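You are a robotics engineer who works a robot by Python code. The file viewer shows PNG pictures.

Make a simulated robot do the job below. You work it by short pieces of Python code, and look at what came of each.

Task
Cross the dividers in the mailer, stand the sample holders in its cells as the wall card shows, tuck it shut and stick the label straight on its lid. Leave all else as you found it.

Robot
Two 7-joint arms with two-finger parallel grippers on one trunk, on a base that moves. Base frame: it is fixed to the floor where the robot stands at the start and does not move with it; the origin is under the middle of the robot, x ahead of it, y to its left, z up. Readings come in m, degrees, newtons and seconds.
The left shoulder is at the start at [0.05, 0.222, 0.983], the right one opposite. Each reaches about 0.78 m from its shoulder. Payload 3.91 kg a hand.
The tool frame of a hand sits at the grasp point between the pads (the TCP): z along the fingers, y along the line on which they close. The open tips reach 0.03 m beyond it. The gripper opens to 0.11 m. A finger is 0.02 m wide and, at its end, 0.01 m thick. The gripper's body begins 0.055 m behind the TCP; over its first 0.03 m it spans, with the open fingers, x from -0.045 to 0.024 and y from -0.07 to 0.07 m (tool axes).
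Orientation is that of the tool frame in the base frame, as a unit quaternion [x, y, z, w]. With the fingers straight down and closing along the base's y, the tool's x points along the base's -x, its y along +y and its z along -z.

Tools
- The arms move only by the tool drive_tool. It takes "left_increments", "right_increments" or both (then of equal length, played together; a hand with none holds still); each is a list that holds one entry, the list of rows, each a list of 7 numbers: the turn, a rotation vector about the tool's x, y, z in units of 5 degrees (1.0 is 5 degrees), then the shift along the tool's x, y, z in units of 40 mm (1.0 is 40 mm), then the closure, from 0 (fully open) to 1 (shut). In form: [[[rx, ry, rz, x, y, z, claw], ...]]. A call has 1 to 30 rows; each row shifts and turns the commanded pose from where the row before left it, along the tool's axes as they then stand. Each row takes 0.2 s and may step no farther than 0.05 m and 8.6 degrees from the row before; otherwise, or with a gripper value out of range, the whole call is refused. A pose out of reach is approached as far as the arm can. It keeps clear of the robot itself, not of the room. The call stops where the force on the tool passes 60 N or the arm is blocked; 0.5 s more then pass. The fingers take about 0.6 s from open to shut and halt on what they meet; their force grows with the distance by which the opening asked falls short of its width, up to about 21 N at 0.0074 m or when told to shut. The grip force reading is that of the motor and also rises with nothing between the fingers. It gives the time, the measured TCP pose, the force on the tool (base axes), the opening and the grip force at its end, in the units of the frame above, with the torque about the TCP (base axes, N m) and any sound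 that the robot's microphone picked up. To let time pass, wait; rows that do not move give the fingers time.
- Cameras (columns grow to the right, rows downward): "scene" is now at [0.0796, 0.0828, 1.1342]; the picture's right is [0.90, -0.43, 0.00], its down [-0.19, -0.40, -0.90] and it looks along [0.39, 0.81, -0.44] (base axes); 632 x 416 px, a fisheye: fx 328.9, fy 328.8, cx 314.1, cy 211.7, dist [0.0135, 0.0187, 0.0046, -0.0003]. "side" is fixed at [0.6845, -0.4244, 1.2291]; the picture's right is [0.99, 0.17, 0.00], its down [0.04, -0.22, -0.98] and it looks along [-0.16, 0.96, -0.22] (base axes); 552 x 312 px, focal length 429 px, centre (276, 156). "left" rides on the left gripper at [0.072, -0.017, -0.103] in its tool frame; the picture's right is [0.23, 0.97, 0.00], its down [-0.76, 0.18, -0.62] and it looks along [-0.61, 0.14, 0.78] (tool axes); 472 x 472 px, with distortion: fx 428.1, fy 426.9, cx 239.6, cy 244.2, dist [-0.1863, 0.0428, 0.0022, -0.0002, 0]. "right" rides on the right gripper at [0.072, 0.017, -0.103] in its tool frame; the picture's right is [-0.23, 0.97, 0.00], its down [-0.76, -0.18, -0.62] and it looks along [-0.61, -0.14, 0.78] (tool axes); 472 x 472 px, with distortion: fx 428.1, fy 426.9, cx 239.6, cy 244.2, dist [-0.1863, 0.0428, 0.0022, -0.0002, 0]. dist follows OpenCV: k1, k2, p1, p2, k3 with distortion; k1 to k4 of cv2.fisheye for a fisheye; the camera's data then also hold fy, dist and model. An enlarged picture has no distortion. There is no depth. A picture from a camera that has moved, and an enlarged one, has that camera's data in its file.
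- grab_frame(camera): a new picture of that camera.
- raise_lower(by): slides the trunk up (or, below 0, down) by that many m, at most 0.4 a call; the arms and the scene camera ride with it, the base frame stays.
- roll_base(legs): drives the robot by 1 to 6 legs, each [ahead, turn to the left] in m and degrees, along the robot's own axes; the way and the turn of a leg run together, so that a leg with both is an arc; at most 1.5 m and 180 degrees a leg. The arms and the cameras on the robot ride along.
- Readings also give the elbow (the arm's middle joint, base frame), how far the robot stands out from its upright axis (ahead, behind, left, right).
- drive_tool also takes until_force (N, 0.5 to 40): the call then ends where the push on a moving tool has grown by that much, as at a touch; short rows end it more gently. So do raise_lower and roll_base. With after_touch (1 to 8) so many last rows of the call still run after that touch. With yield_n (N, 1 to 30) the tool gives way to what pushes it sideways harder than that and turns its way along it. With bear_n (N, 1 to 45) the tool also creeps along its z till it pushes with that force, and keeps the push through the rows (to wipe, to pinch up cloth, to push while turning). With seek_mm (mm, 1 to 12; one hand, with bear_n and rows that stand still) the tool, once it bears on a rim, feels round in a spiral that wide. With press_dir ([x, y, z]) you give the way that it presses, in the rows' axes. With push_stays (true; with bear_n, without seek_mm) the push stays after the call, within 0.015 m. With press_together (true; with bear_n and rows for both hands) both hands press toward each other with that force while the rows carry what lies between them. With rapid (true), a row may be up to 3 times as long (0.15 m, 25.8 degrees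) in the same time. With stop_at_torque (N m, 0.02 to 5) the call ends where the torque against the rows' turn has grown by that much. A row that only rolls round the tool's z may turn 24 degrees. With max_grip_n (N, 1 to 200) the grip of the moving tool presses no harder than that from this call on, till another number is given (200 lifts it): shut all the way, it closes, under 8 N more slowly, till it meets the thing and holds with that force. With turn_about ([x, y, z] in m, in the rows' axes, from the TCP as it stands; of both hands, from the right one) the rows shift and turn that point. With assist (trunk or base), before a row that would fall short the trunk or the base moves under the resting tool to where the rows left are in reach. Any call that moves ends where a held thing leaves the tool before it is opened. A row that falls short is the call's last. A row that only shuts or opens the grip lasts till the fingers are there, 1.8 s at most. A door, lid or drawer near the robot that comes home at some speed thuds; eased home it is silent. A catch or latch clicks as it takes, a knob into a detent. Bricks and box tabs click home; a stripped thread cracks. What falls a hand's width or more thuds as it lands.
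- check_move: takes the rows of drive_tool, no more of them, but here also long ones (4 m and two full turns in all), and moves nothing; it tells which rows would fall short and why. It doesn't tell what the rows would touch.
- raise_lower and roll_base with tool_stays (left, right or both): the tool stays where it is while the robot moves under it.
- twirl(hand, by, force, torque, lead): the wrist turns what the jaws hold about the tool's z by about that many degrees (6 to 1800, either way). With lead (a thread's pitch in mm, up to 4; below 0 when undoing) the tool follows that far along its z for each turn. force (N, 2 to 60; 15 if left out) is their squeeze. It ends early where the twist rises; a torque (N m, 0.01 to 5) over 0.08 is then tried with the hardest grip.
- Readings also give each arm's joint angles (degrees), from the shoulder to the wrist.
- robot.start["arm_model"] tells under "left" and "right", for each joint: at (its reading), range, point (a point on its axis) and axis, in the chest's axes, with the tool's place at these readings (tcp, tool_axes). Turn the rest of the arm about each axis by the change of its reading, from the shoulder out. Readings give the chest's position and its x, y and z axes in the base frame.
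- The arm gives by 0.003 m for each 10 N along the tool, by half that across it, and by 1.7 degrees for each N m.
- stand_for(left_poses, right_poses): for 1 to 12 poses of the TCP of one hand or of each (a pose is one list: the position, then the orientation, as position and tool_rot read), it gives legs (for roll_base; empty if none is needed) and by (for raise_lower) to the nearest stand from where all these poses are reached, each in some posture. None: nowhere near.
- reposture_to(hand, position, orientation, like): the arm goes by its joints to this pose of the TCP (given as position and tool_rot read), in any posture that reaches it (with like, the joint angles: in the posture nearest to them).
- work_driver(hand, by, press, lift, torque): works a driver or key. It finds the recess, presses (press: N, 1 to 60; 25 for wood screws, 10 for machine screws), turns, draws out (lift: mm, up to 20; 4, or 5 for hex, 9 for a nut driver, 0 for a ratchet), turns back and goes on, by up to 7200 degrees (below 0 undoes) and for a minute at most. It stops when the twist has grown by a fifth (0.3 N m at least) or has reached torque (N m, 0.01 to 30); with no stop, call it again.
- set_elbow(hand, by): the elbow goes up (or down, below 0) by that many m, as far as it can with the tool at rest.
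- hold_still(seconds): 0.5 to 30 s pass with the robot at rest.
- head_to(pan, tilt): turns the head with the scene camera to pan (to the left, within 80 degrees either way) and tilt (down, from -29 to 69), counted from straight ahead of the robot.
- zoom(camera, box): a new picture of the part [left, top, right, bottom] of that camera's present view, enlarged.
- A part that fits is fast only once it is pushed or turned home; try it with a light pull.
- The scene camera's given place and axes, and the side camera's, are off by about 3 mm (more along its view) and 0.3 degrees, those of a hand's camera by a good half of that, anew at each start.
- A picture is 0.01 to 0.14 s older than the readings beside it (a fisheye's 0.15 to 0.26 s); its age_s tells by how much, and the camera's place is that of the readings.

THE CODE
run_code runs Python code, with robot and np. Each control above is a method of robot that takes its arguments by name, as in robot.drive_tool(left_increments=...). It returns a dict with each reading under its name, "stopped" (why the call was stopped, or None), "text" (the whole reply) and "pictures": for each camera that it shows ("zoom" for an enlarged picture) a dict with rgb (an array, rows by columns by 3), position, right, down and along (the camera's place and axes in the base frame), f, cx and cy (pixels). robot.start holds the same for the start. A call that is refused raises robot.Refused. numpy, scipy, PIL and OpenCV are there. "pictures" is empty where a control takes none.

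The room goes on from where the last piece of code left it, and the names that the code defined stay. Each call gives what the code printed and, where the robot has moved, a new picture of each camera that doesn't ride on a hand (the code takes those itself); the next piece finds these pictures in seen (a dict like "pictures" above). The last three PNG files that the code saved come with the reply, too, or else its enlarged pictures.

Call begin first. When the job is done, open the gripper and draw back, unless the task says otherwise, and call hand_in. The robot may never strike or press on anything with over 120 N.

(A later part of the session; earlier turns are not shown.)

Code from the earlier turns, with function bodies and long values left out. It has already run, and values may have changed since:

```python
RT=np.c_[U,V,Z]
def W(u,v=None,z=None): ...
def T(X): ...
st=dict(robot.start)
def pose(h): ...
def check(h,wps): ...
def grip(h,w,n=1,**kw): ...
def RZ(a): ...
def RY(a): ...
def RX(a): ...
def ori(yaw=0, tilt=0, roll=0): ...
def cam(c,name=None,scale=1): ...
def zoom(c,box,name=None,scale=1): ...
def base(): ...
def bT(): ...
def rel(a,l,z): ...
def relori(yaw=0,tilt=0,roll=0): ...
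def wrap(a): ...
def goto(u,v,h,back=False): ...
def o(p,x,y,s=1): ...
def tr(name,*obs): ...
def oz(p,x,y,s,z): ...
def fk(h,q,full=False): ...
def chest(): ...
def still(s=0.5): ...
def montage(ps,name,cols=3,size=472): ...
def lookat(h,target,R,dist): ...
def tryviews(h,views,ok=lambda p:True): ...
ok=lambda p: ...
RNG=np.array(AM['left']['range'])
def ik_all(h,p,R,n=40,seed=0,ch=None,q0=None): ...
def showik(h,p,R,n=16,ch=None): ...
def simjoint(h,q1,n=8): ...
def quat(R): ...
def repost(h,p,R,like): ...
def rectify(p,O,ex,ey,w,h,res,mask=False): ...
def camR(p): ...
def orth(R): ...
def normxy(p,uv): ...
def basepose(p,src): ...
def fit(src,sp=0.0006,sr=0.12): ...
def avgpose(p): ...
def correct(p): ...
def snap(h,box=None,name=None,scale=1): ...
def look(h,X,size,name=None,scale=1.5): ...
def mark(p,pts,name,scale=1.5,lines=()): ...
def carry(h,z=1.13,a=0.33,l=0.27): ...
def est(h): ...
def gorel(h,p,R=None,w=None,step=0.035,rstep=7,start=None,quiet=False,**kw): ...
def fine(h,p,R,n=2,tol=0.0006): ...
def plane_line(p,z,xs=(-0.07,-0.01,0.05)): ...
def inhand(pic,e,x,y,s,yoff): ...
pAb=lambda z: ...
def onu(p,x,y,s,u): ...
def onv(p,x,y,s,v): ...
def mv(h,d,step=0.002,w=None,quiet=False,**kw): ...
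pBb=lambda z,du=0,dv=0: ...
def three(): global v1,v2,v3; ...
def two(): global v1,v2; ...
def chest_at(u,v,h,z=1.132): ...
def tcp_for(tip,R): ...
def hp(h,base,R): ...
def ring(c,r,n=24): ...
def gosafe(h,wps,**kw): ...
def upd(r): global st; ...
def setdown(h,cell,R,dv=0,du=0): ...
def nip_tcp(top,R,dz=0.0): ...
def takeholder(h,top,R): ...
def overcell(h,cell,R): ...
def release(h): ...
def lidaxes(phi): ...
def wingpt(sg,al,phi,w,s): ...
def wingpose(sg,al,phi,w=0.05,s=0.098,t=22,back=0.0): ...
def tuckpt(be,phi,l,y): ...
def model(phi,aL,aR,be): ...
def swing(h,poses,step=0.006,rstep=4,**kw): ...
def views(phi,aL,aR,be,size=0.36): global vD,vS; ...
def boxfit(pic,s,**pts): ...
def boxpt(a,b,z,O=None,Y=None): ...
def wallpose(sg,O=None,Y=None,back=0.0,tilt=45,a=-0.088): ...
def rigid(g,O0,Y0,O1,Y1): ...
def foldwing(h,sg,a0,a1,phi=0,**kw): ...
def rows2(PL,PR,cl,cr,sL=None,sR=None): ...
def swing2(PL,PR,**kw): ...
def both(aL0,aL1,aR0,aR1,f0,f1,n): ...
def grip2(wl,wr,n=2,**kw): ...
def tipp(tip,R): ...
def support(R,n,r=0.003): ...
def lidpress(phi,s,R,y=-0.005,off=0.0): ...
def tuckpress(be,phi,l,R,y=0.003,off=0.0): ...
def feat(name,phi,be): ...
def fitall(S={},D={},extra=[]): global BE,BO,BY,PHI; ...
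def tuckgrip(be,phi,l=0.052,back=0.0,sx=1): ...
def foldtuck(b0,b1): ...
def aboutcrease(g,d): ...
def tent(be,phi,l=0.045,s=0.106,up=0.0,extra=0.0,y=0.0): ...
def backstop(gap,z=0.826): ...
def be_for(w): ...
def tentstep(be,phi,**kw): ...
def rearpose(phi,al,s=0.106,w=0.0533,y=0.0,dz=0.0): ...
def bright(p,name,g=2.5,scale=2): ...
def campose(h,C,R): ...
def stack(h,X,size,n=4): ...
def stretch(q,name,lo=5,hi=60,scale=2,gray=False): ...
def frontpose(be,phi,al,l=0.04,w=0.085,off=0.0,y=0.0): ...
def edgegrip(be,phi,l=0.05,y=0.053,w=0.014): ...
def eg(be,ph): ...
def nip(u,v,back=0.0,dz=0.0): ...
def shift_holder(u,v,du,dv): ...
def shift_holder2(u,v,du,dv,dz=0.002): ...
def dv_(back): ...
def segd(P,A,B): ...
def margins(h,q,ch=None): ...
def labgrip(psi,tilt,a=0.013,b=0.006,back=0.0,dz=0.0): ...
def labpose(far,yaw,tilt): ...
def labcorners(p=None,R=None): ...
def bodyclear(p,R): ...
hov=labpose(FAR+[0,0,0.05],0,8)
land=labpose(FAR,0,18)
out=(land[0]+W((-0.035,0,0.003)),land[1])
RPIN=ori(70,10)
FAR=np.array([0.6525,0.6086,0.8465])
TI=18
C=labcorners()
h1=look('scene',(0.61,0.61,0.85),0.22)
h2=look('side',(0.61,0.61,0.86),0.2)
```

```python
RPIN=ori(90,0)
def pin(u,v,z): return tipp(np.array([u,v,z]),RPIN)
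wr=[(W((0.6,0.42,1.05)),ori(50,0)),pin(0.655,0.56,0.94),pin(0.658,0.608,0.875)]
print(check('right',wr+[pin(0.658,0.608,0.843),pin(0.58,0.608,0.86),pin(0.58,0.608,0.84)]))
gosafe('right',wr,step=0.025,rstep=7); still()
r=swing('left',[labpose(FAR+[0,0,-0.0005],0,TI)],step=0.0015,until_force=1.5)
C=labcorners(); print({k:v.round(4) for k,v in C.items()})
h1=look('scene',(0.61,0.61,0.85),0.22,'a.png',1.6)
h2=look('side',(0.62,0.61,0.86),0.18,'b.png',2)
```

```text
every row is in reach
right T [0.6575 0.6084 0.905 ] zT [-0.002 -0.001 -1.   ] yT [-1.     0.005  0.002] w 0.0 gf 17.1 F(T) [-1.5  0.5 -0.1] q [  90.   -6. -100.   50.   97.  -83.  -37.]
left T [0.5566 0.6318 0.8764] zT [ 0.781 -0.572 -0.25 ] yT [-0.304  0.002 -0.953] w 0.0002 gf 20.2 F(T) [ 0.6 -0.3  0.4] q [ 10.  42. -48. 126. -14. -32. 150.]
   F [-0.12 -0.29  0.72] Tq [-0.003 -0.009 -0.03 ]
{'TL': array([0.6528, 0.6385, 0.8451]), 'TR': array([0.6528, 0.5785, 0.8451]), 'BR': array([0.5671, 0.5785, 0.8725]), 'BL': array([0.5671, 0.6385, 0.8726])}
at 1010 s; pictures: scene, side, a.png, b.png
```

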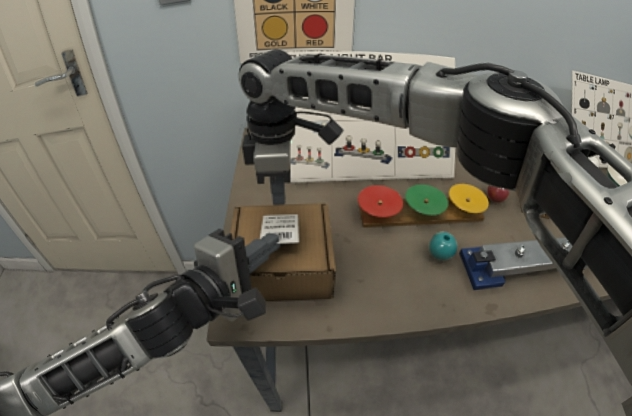

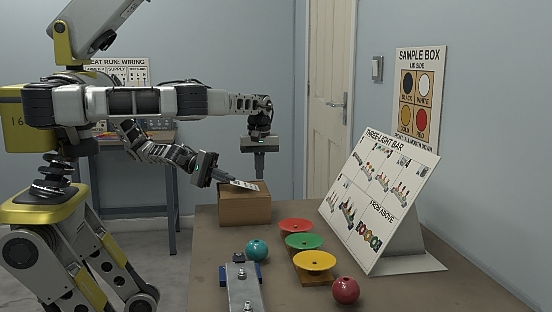

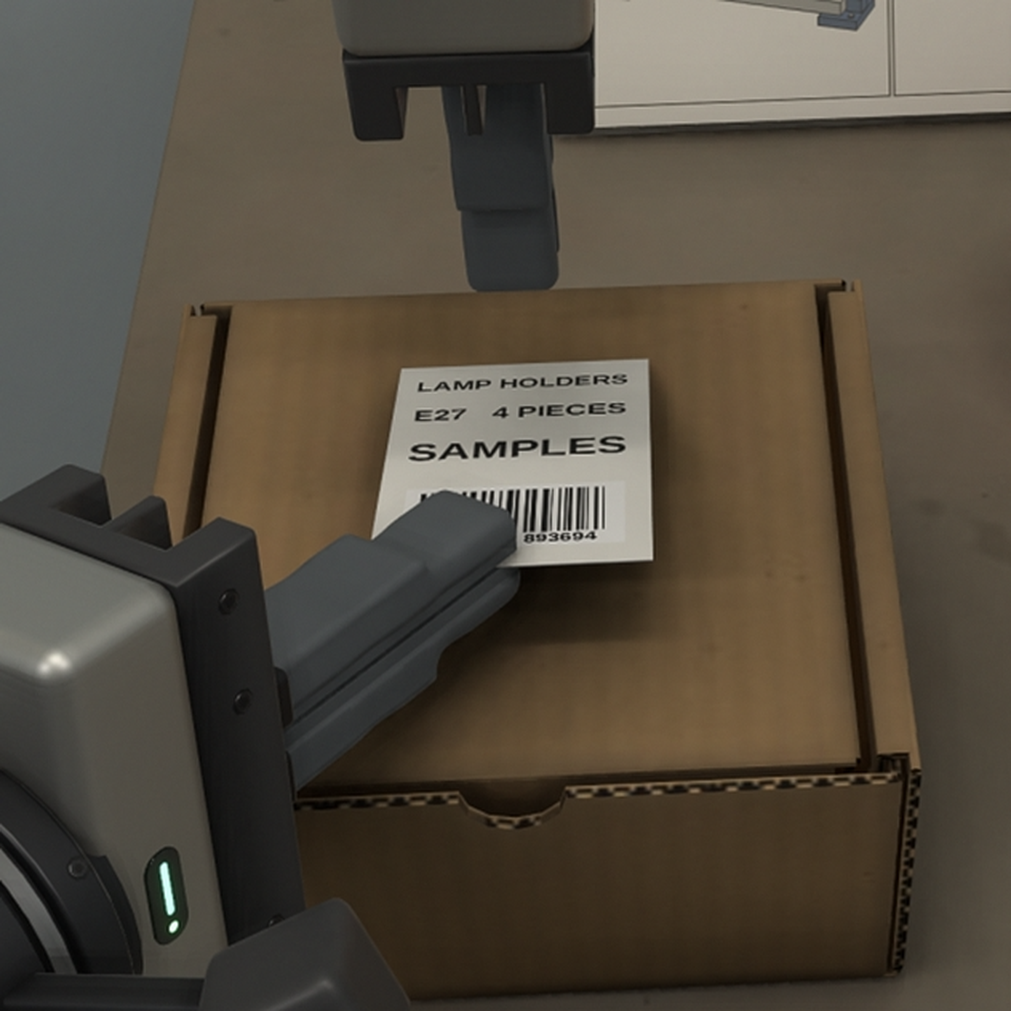

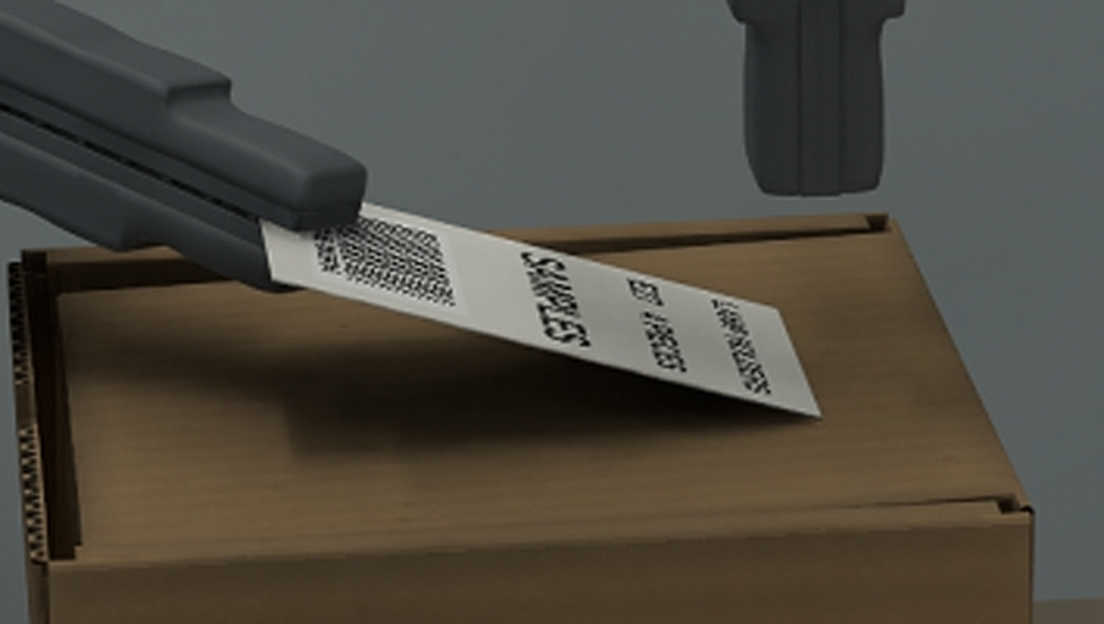

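```python
r=swing('right',[pin(0.657,0.608,0.853)],step=0.006,until_force=2)
for i in range(12):
    mv('right',(0,0,-0.001),step=0.001,quiet=True); still()
    fz=st['right_mean force'][2]; print(round(T(est('right')[0])[2]-0.03,4),T(st['right_mean force']).round(1),T(st['left_mean force']).round(1))
    if fz>1.3: break
h2=look('side',(0.62,0.61,0.86),0.18,'b.png',2)
```

```text
right T [0.6593 0.6078 0.8826] zT [-0.002  0.003 -1.   ] yT [-1.    -0.004  0.002] w 0.0 gf 16.6 F(T) [-0.6 -0.4 -0.7] q [  89.   -7. -103.   49.   98.  -80.  -38.]
   F [-0.23  0.35 -0.15] Tq [-0.01  -0.028  0.   ]
0.8522 [-0.2 -0.4  0.1] [-0.2  0.3  0.5]
0.8511 [ 0.5 -0.2 -0.1] [0.3 0.2 1. ]
0.8511 [-0.2 -0.1 -0.2] [-0.5  0.   0.5]
0.8497 [0.  0.  0.1] [-0.2 -0.4  0.2]
0.8485 [ 0.2 -0.1 -0.4] [0.4 0.1 0.4]
0.8475 [ 1.7 -0.1  0.8] [-0.6 -0.   1.2]
0.8474 [ 0.6 -0.1  2. ] [-0.4 -0.3  0.4]
at 1018 s; pictures: scene, side, b.png
```

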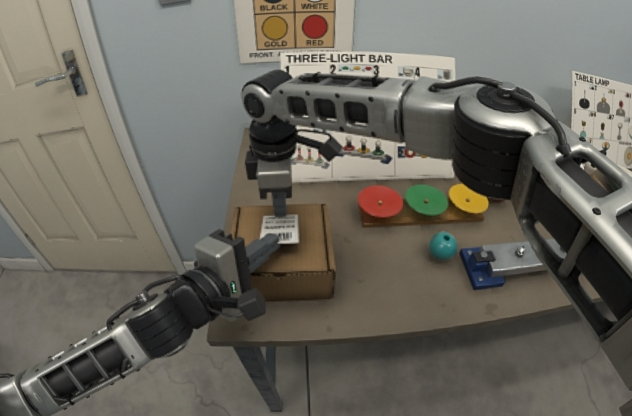

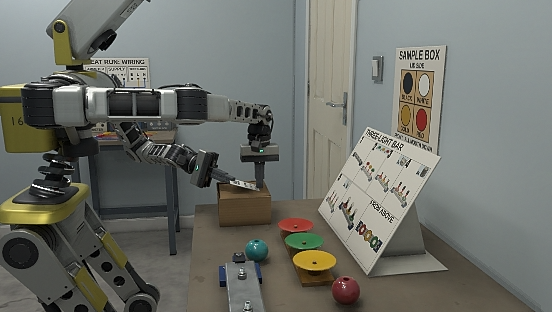

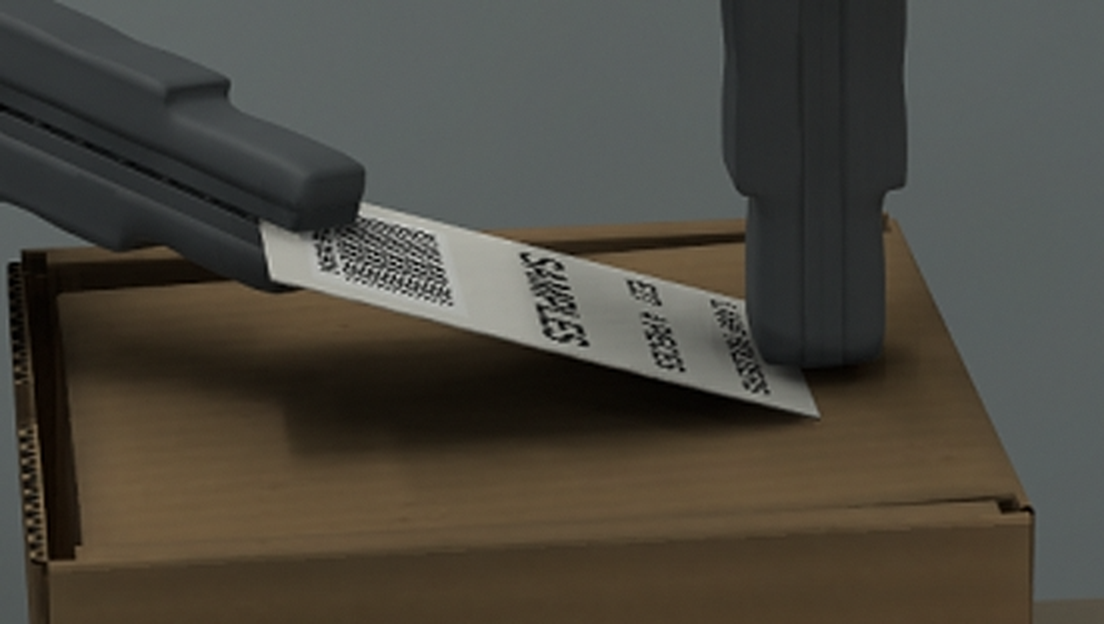

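```python
grip('left',0.005,2); grip('left',0.010,2); still(); print(T(st['right_mean force']).round(1),T(st['left_mean force']).round(1))
h2=look('side',(0.61,0.61,0.86),0.18,'b.png',2)
h1=look('scene',(0.61,0.61,0.85),0.22,'a.png',1.6)
```

```text
left T [0.5569 0.6316 0.8763] zT [ 0.779 -0.574 -0.253] yT [-0.307  0.003 -0.952] w 0.0038 gf 0.2 F(T) [ 0.5  0.9 -0.2] q [  9.  42. -48. 126. -13. -32. 150.]
left T [0.5568 0.6315 0.8765] zT [ 0.78  -0.573 -0.25 ] yT [-0.304  0.001 -0.953] w 0.0101 gf 0.6 F(T) [ 0.1 -0.1  0.1] q [  9.  42. -47. 126. -13. -32. 150.]
[-0.1  0.   1.8] [ 0.1  0.3 -0.4]
at 1021 s; pictures: scene, side, b.png, a.png
```

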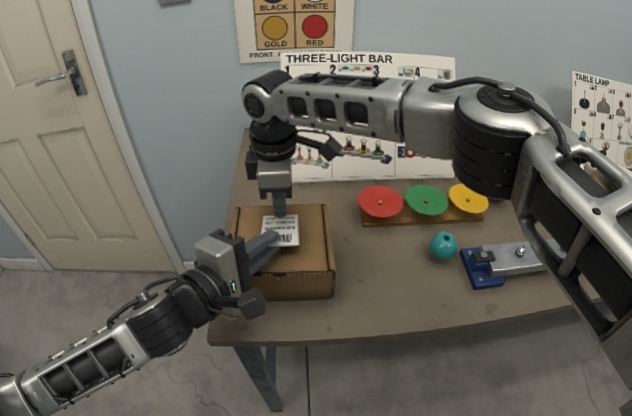

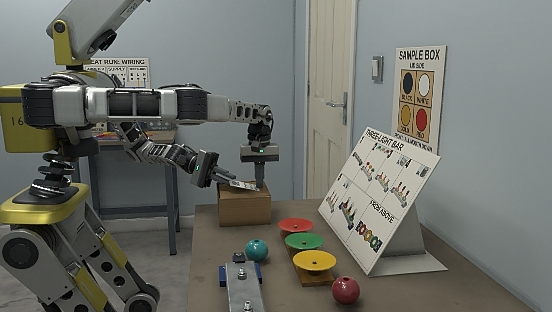

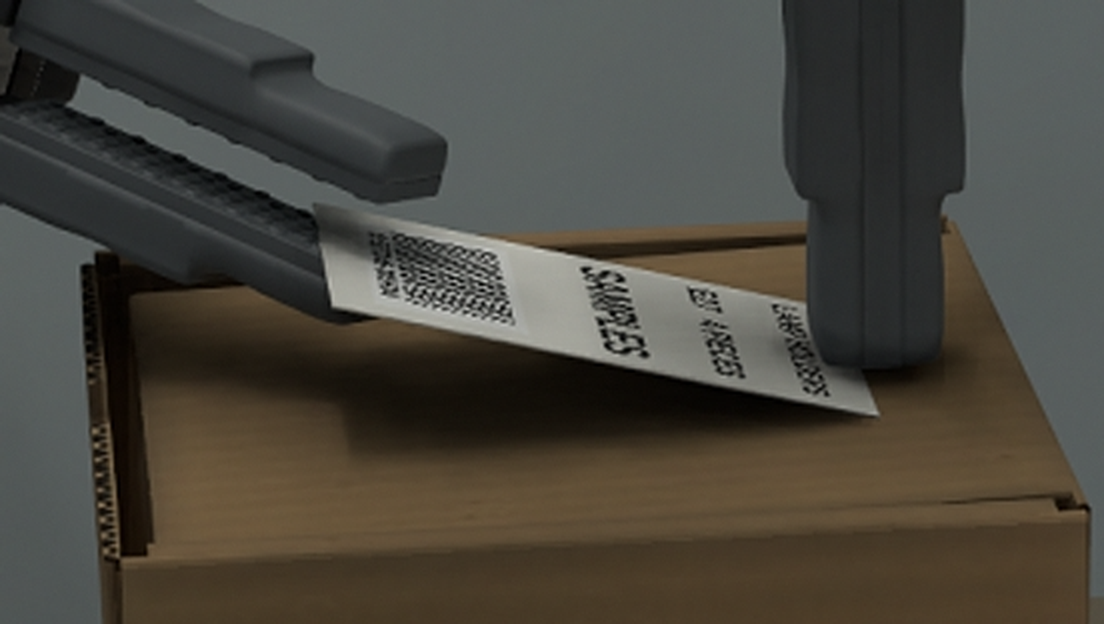

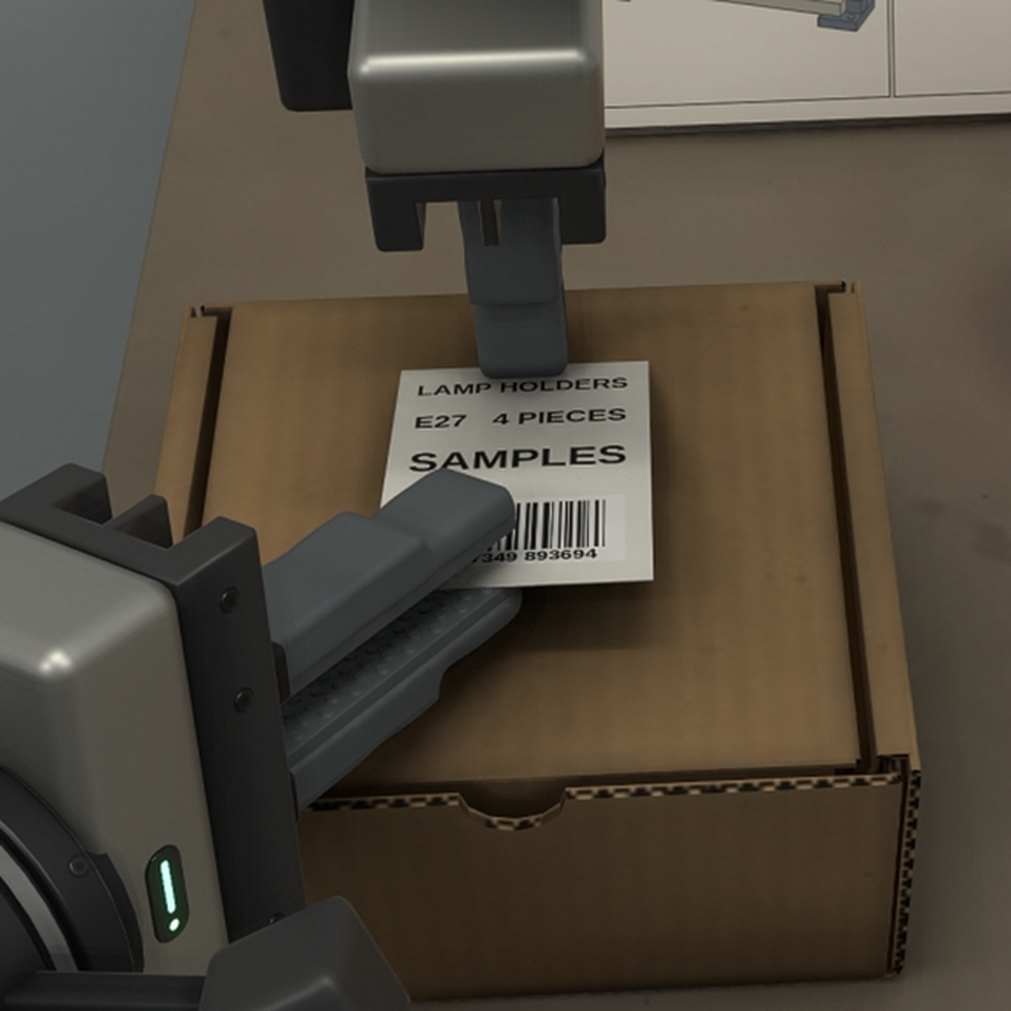

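```python
mv('right',(0,0,-0.0008),step=0.001,quiet=True); still(); print(T(st['right_mean force']).round(1))
mv('left',(-0.012,0,0.0),step=0.0015,until_force=3); still(); print(T(st['right_mean force']).round(1))
ha=look('scene',(0.61,0.61,0.85),0.22,'c.png',1.6)
r=mv('left',(-0.02,0,0.0),step=0.0015,until_force=3); still(); print(r['stopped'],T(st['right_mean force']).round(1)); print([l for l in r['text'].split('\n') if 'sound' in l.lower() or 'heard' in l.lower()])
h2=look('side',(0.61,0.61,0.86),0.18,'b.png',2)
h1=look('scene',(0.61,0.61,0.85),0.22,'a.png',1.6)
```

```text
[-0.3 -0.1  4. ]
left T [0.5454 0.6299 0.8765] zT [ 0.78  -0.573 -0.25 ] yT [-0.304  0.001 -0.953] w 0.0101 gf 0.4 F(T) [ 0.3 -0.   0.7] q [  7.  42. -47. 128. -15. -33. 149.]
[0.  0.3 3.5]
left T [0.5255 0.6308 0.8758] zT [ 0.78  -0.573 -0.25 ] yT [-0.304  0.001 -0.953] w 0.01 gf 0.0 F(T) [ 0.5  0.2 -0.3] q [  2.  42. -46. 130. -18. -34. 149.]
None [-0.7 -0.4  0.8]
[]
at 1028 s; pictures: scene, side, c.png, b.png, a.png
```

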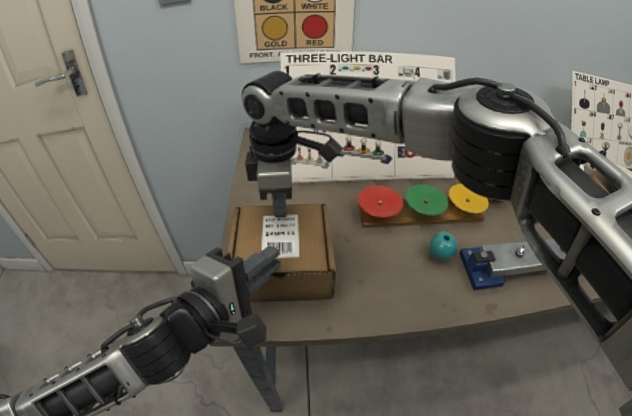

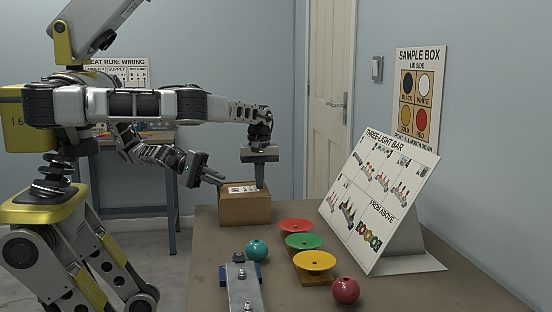

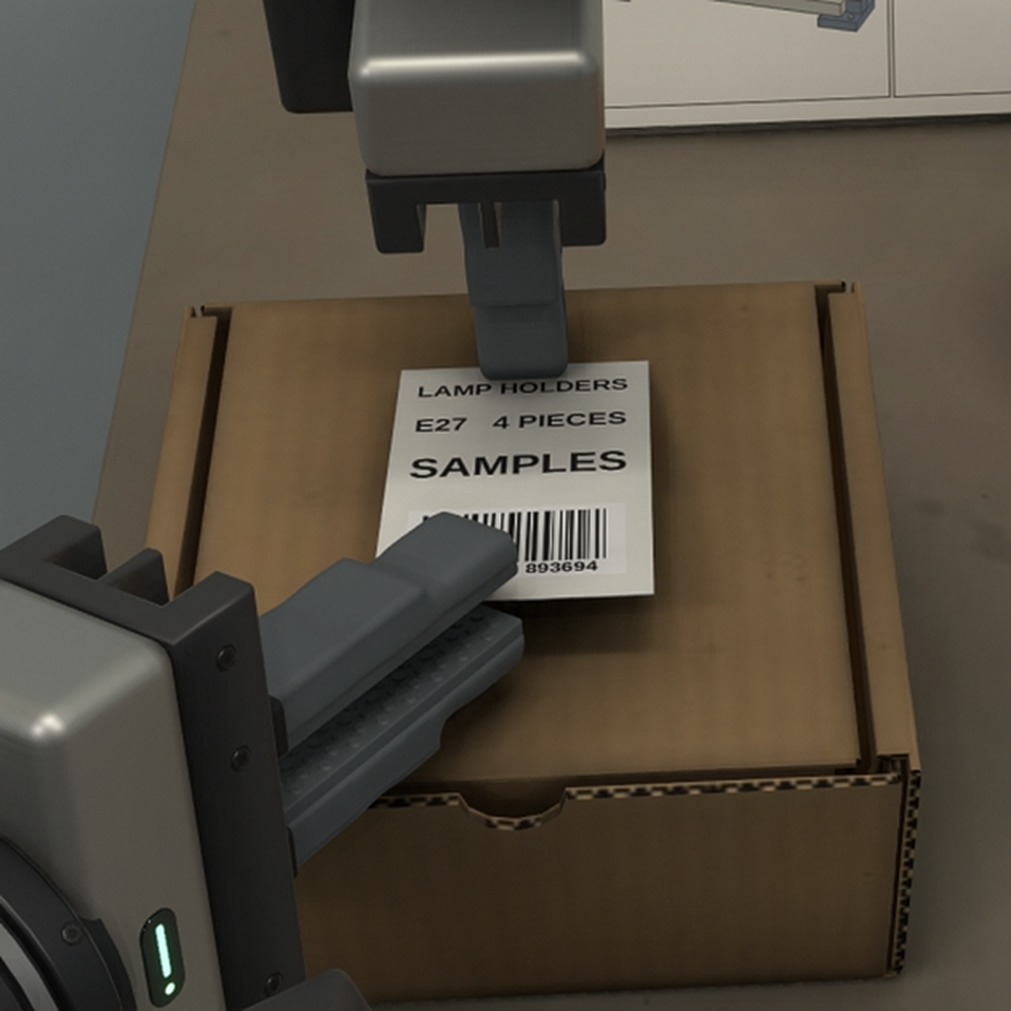

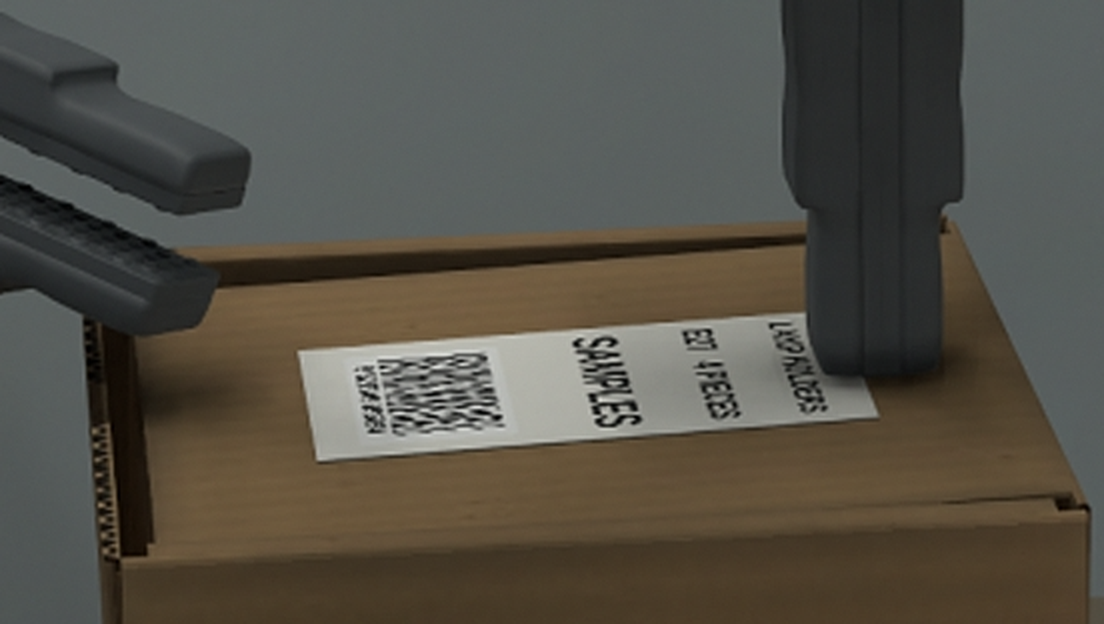

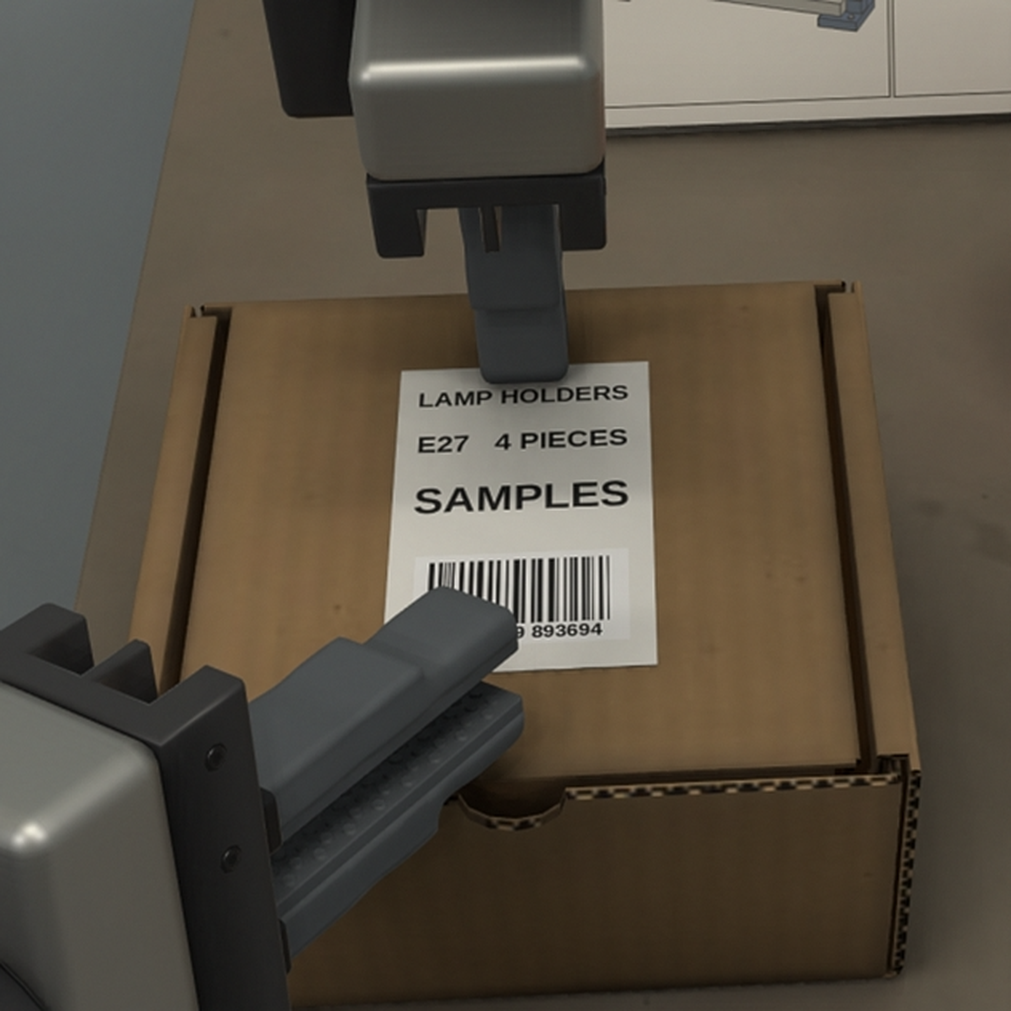

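```python
p,R=pose('left')
wl=[(p+W((-0.005,0.01,0.03)),R),(p+W((0.02,0.17,0.10)),RT@RY(12)@RT.T@R)]
gosafe('left',wl,step=0.02,rstep=5)
def sounds(r): return [l for l in r['text'].split('\n') if any(w in l.lower() for w in ('sound','heard','click','crack','thud'))]
def press(u,v,F=8,hold=1.0):
    zl=0.8462-(0.655-u)*0.031
    p,R=pose('right'); t=T(p)
    swing('right',[pin(t[0],t[1],0.854),pin(u,v,0.853),pin(u,v,zl+0.002)],step=0.008)
    S=[]
    for i in range(14):
        fz=st['right_mean force'][2]
        if fz>F-1.2: break
        r=mv('right',(0,0,-0.0012 if fz<F-4 else -0.0008),step=0.0012,quiet=True); S+=sounds(r); still()
    r=still(hold)
    print('  press',u,v,'tip z',round(T(est('right')[0])[2]-0.03,4),'F',T(st['right_mean force']).round(1),S)
press(0.61,0.608,9,1.5)
h2=look('side',(0.61,0.61,0.86),0.18,'b.png',2)
h1=look('scene',(0.61,0.61,0.85),0.22,'a.png',1.6)
```

```text
left T [0.5454 0.8006 0.9746] zT [ 0.713 -0.572 -0.405] yT [-0.494 -0.002 -0.869] w 0.01 gf 0.0 F(T) [-0.9 -0.7  0.9] q [-52.  81.  34. 137.  53. -17. 130.]
right T [0.6112 0.6088 0.8774] zT [-0.001  0.002 -1.   ] yT [-1.    -0.004  0.001] w 0.0 gf 16.4 F(T) [0.8 0.1 0.3] q [  90.   -0. -103.   67.   95.  -78.  -26.]
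   F [-0.21 -0.13  0.29] Tq [-0.013 -0.006  0.   ]
  press 0.61 0.608 tip z 0.844 F [-2.5 -1.5  8.8] []
at 1040 s; pictures: scene, side, b.png, a.png
```

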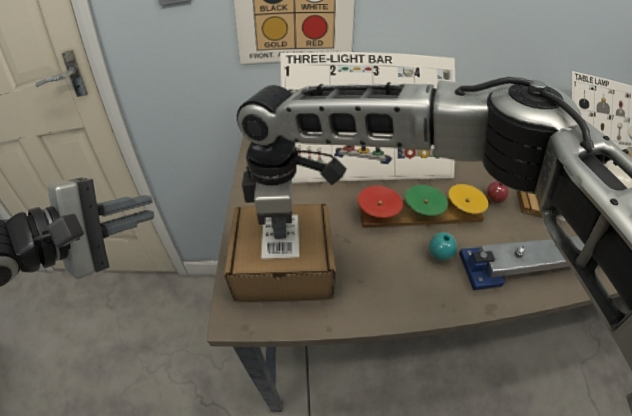

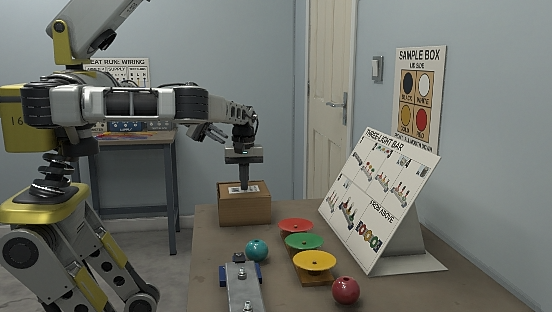

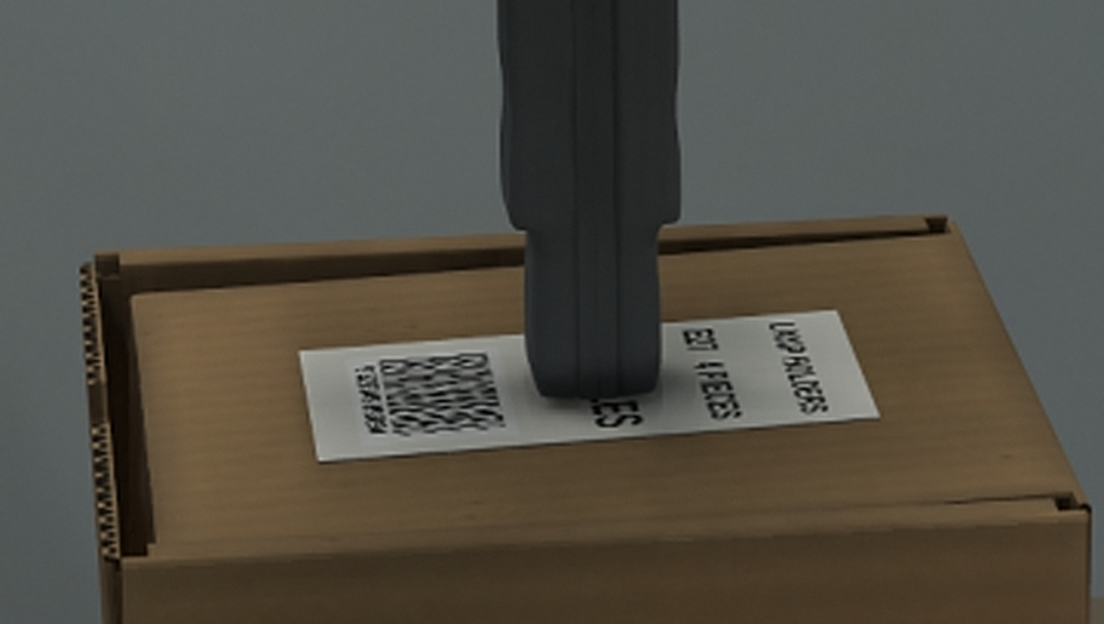

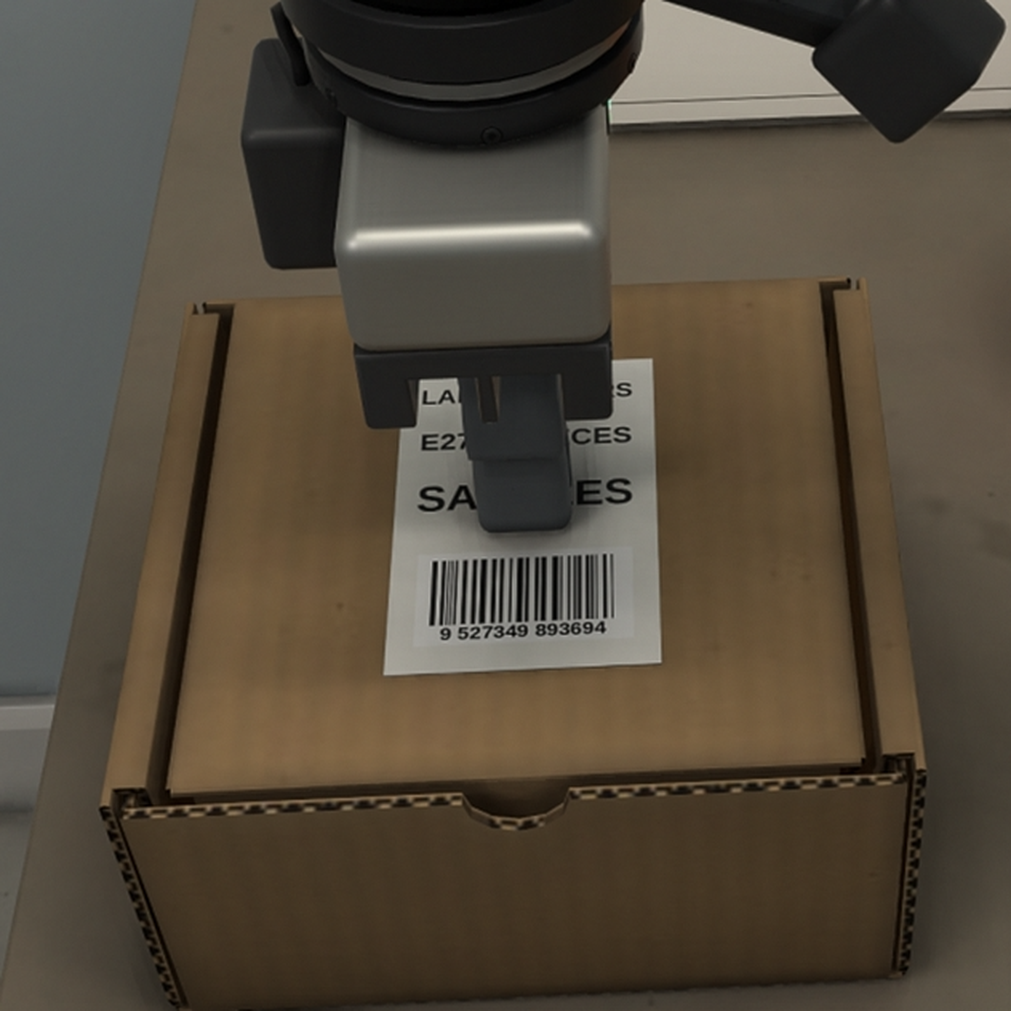

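```python
for (u,v) in ((0.643,0.626),(0.643,0.590),(0.610,0.590),(0.578,0.590),(0.578,0.626),(0.610,0.626)):
    mv('right',(0,0,0.009),step=0.003,quiet=True); still()
    press(u,v,7,1.0)
mv('right',(0,0,0.012),step=0.003,quiet=True)
p,R=pose('right'); gosafe('right',[(p+W((0,-0.02,0.05)),R),(W((0.6,0.42,1.0)),ori(80,10))],step=0.025); still()
h2=look('side',(0.61,0.61,0.85),0.2,'b.png',2)
h1=look('scene',(0.61,0.61,0.84),0.22,'a.png',1.6)
```

```text
right T [0.6432 0.6274 0.878 ] zT [ 0.007  0.    -1.   ] yT [-1.     0.006 -0.007] w 0.0 gf 16.3 F(T) [ 0.   0.  -0.3] q [  88.   -8. -101.   52.   95.  -80.  -33.]
   F [ 0.09  0.23 -0.34] Tq [-0.007 -0.019  0.03 ]
  press 0.643 0.626 tip z 0.8447 F [-0.8 -0.5  5.9] []
right T [0.6419 0.5894 0.8788] zT [-0.001 -0.008 -1.   ] yT [-1.    -0.002  0.001] w 0.0 gf 16.4 F(T) [ 0.3 -0.3  0.7] q [  89.   -1. -103.   60.   96.  -79.  -33.]
   F [-0.33 -0.48  0.33] Tq [-0.012  0.025 -0.01 ]
  press 0.643 0.59 tip z 0.844 F [-1.  -0.8  7.9] []
right T [0.6105 0.5903 0.8784] zT [-0.001  0.002 -1.   ] yT [-1.    -0.001  0.001] w 0.0 gf 16.2 F(T) [-0.5 -0.2  0. ] q [  90.    3. -103.   71.   95.  -78.  -26.]
   F [-0.04 -0.29  0.13] Tq [-0.013 -0.006  0.   ]
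  press 0.61 0.59 tip z 0.8437 F [-1.1 -2.7  6.8] []
right T [0.5797 0.5903 0.8777] zT [-0.003  0.    -1.   ] yT [-1.    -0.004  0.003] w 0.0 gf 16.3 F(T) [ 0.6 -1.5 -0.4] q [  91.    6. -104.   80.   94.  -76.  -19.]
   F [0.1  0.27 0.51] Tq [-0.025 -0.012 -0.01 ]
  press 0.578 0.59 tip z 0.8425 F [-0.7 -0.   6.3] []
right T [0.5771 0.6278 0.8747] zT [-0.001  0.002 -1.   ] yT [-1.    -0.004  0.001] w 0.0 gf 16.7 F(T) [ 0.3 -0.   0.3] q [  90.   -1. -103.   74.   93.  -78.  -18.]
   F [-0.03  0.13 -0.54] Tq [0.013 0.006 0.01 ]
  press 0.578 0.626 tip z 0.8429 F [-1.  -0.8  6.2] []
right T [0.6088 0.6258 0.8774] zT [ 0.001 -0.002 -1.   ] yT [-1.    -0.002 -0.001] w 0.0 gf 16.7 F(T) [-0.6 -0.8 -0.1] q [  89.   -4. -102.   65.   95.  -79.  -25.]
   F [-0.2   0.32 -0.14] Tq [-0.016 -0.016  0.04 ]
  press 0.61 0.626 tip z 0.844 F [ 0.9 -2.6  6.2] []
right T [0.6003 0.4228 1.0006] zT [ 0.032  0.165 -0.986] yT [-0.985  0.171 -0.004] w 0.0 gf 17.0 F(T) [ 0.1  0.3 -0.2] q [100.  39. -94.  95. 102. -83. -28.]
at 1104 s; pictures: scene, side, b.png, a.png
```

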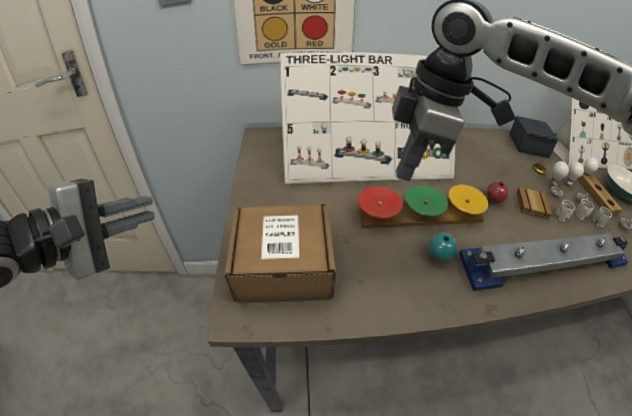

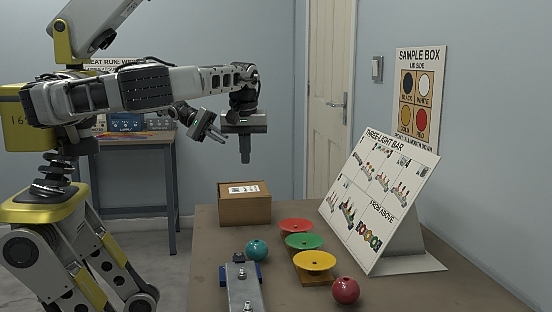

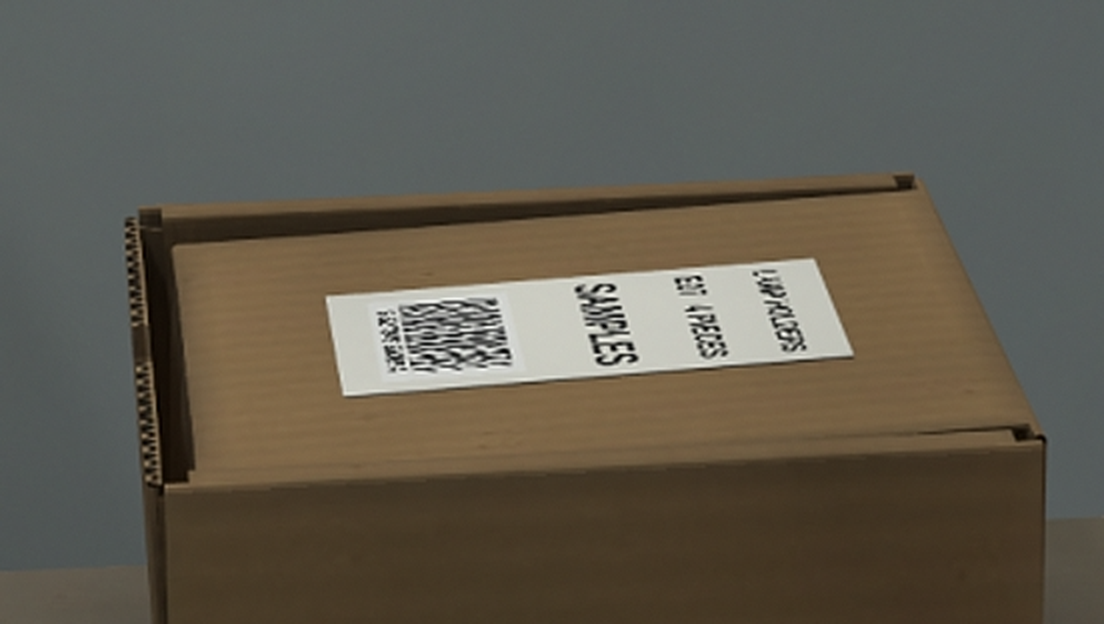

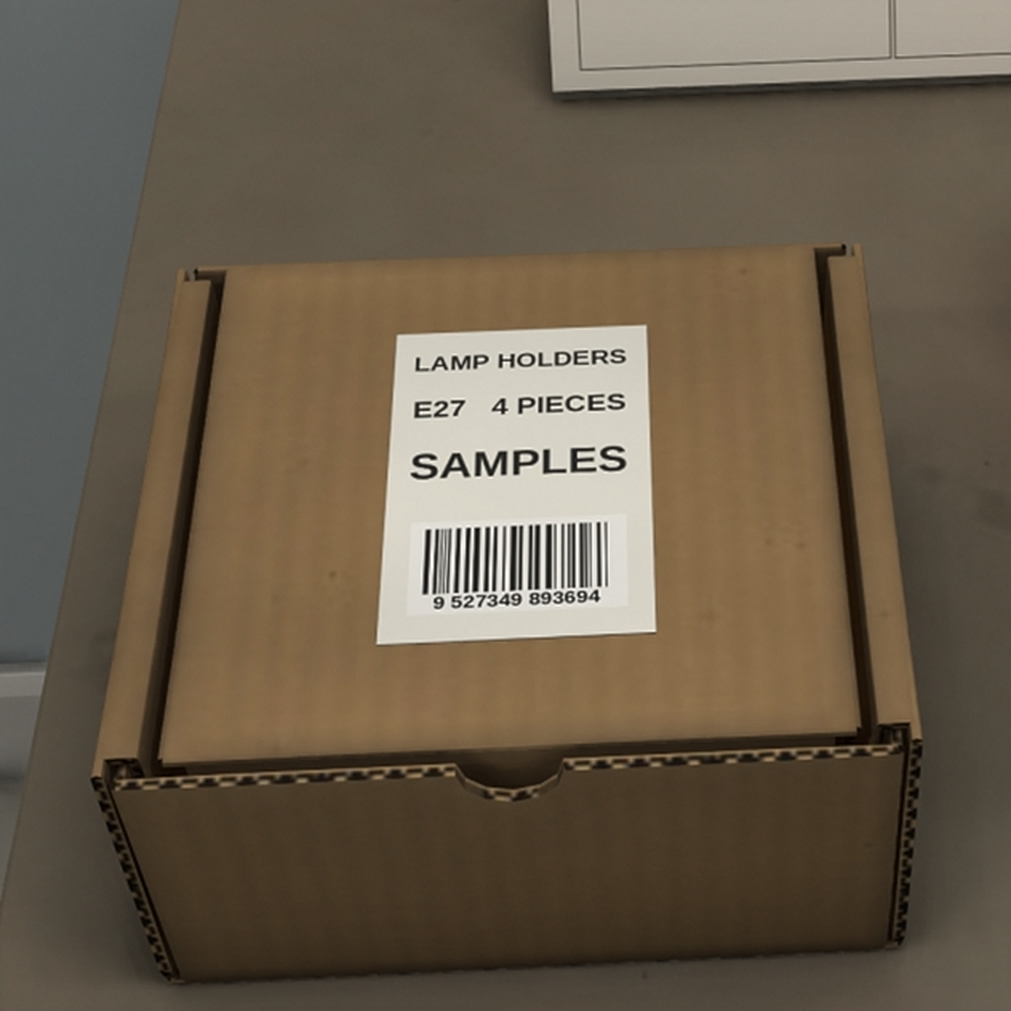

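```python
def lidpt(pic,x,y,s):
    X=oz(pic,x,y,s,0.843)
    for i in range(3): X=oz(pic,x,y,s,0.8445-(0.68-X[0])*0.029)
    return X
Lc=[lidpt(h1,x,y,1.6) for x,y in ((398,335),(646,325),(656,632),(377,644))]
Dc=[lidpt(h1,x,y,1.6) for x,y in ((226,268),(815,246),(859,727),(160,755))]
ang=lambda P:np.degrees(np.arctan2(*((P[0]+P[1]-P[2]-P[3])[1::-1])))
print('label centre',np.mean(Lc,0).round(4),'yaw',ang(Lc).round(2),'| lid centre',np.mean(Dc,0).round(4),'yaw',ang(Dc).round(2))
before=h2
gosafe('right',[pin(0.61,0.56,0.91),pin(0.61,0.608,0.87)],step=0.025); still()
press(0.615,0.608,3.2,0.5)
for i in range(4):
    mv('right',(-0.002,0,0),step=0.001,quiet=True); still(); print(T(est('right')[0]).round(4),T(st['right_mean force']).round(1))
mv('right',(0,0,0.012),step=0.003,quiet=True)
p,R=pose('right'); gosafe('right',[(p+W((0,-0.02,0.05)),R),(W((0.6,0.42,1.0)),ori(80,10))],step=0.025); still()
h2=look('side',(0.61,0.61,0.85),0.2,'b.png',2)
h1=look('scene',(0.61,0.61,0.84),0.22,'a.png',1.6)
```

```text
label centre [0.611  0.6078 0.8425] yaw -0.02 | lid centre [0.6104 0.6083 0.8425] yaw -0.17
right T [0.609  0.6068 0.9012] zT [-0.008  0.004 -1.   ] yT [-1.    -0.001  0.008] w 0.0 gf 16.7 F(T) [-0.3  0.   0.1] q [  92.    1. -101.   69.   96.  -81.  -26.]
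right T [0.6155 0.6083 0.8783] zT [ 0.003  0.007 -1.   ] yT [-1.    -0.001 -0.003] w 0.0 gf 16.2 F(T) [ 0.1 -0.8  0.8] q [  89.   -0. -102.   66.   94.  -79.  -27.]
   F [ 0.32  0.24 -0.1 ] Tq [-0.019 -0.025 -0.03 ]
  press 0.615 0.608 tip z 0.8443 F [-0.  -0.3  2.5] []
[0.6141 0.6076 0.8743] [1.4 1.3 4.6]
[0.611  0.6071 0.874 ] [1.2 0.5 2.6]
[0.6093 0.6075 0.8739] [1.4 0.3 3.2]
[0.6079 0.6069 0.8739] [ 1.9 -0.3  4.4]
right T [0.6016 0.4196 1.0008] zT [ 0.031  0.175 -0.984] yT [-0.984  0.177  0.   ] w 0.0 gf 16.2 F(T) [0.8 0.1 0.1] q [100.  39. -93.  95. 102. -83. -28.]
at 1124 s; pictures: scene, side, b.png, a.png
```

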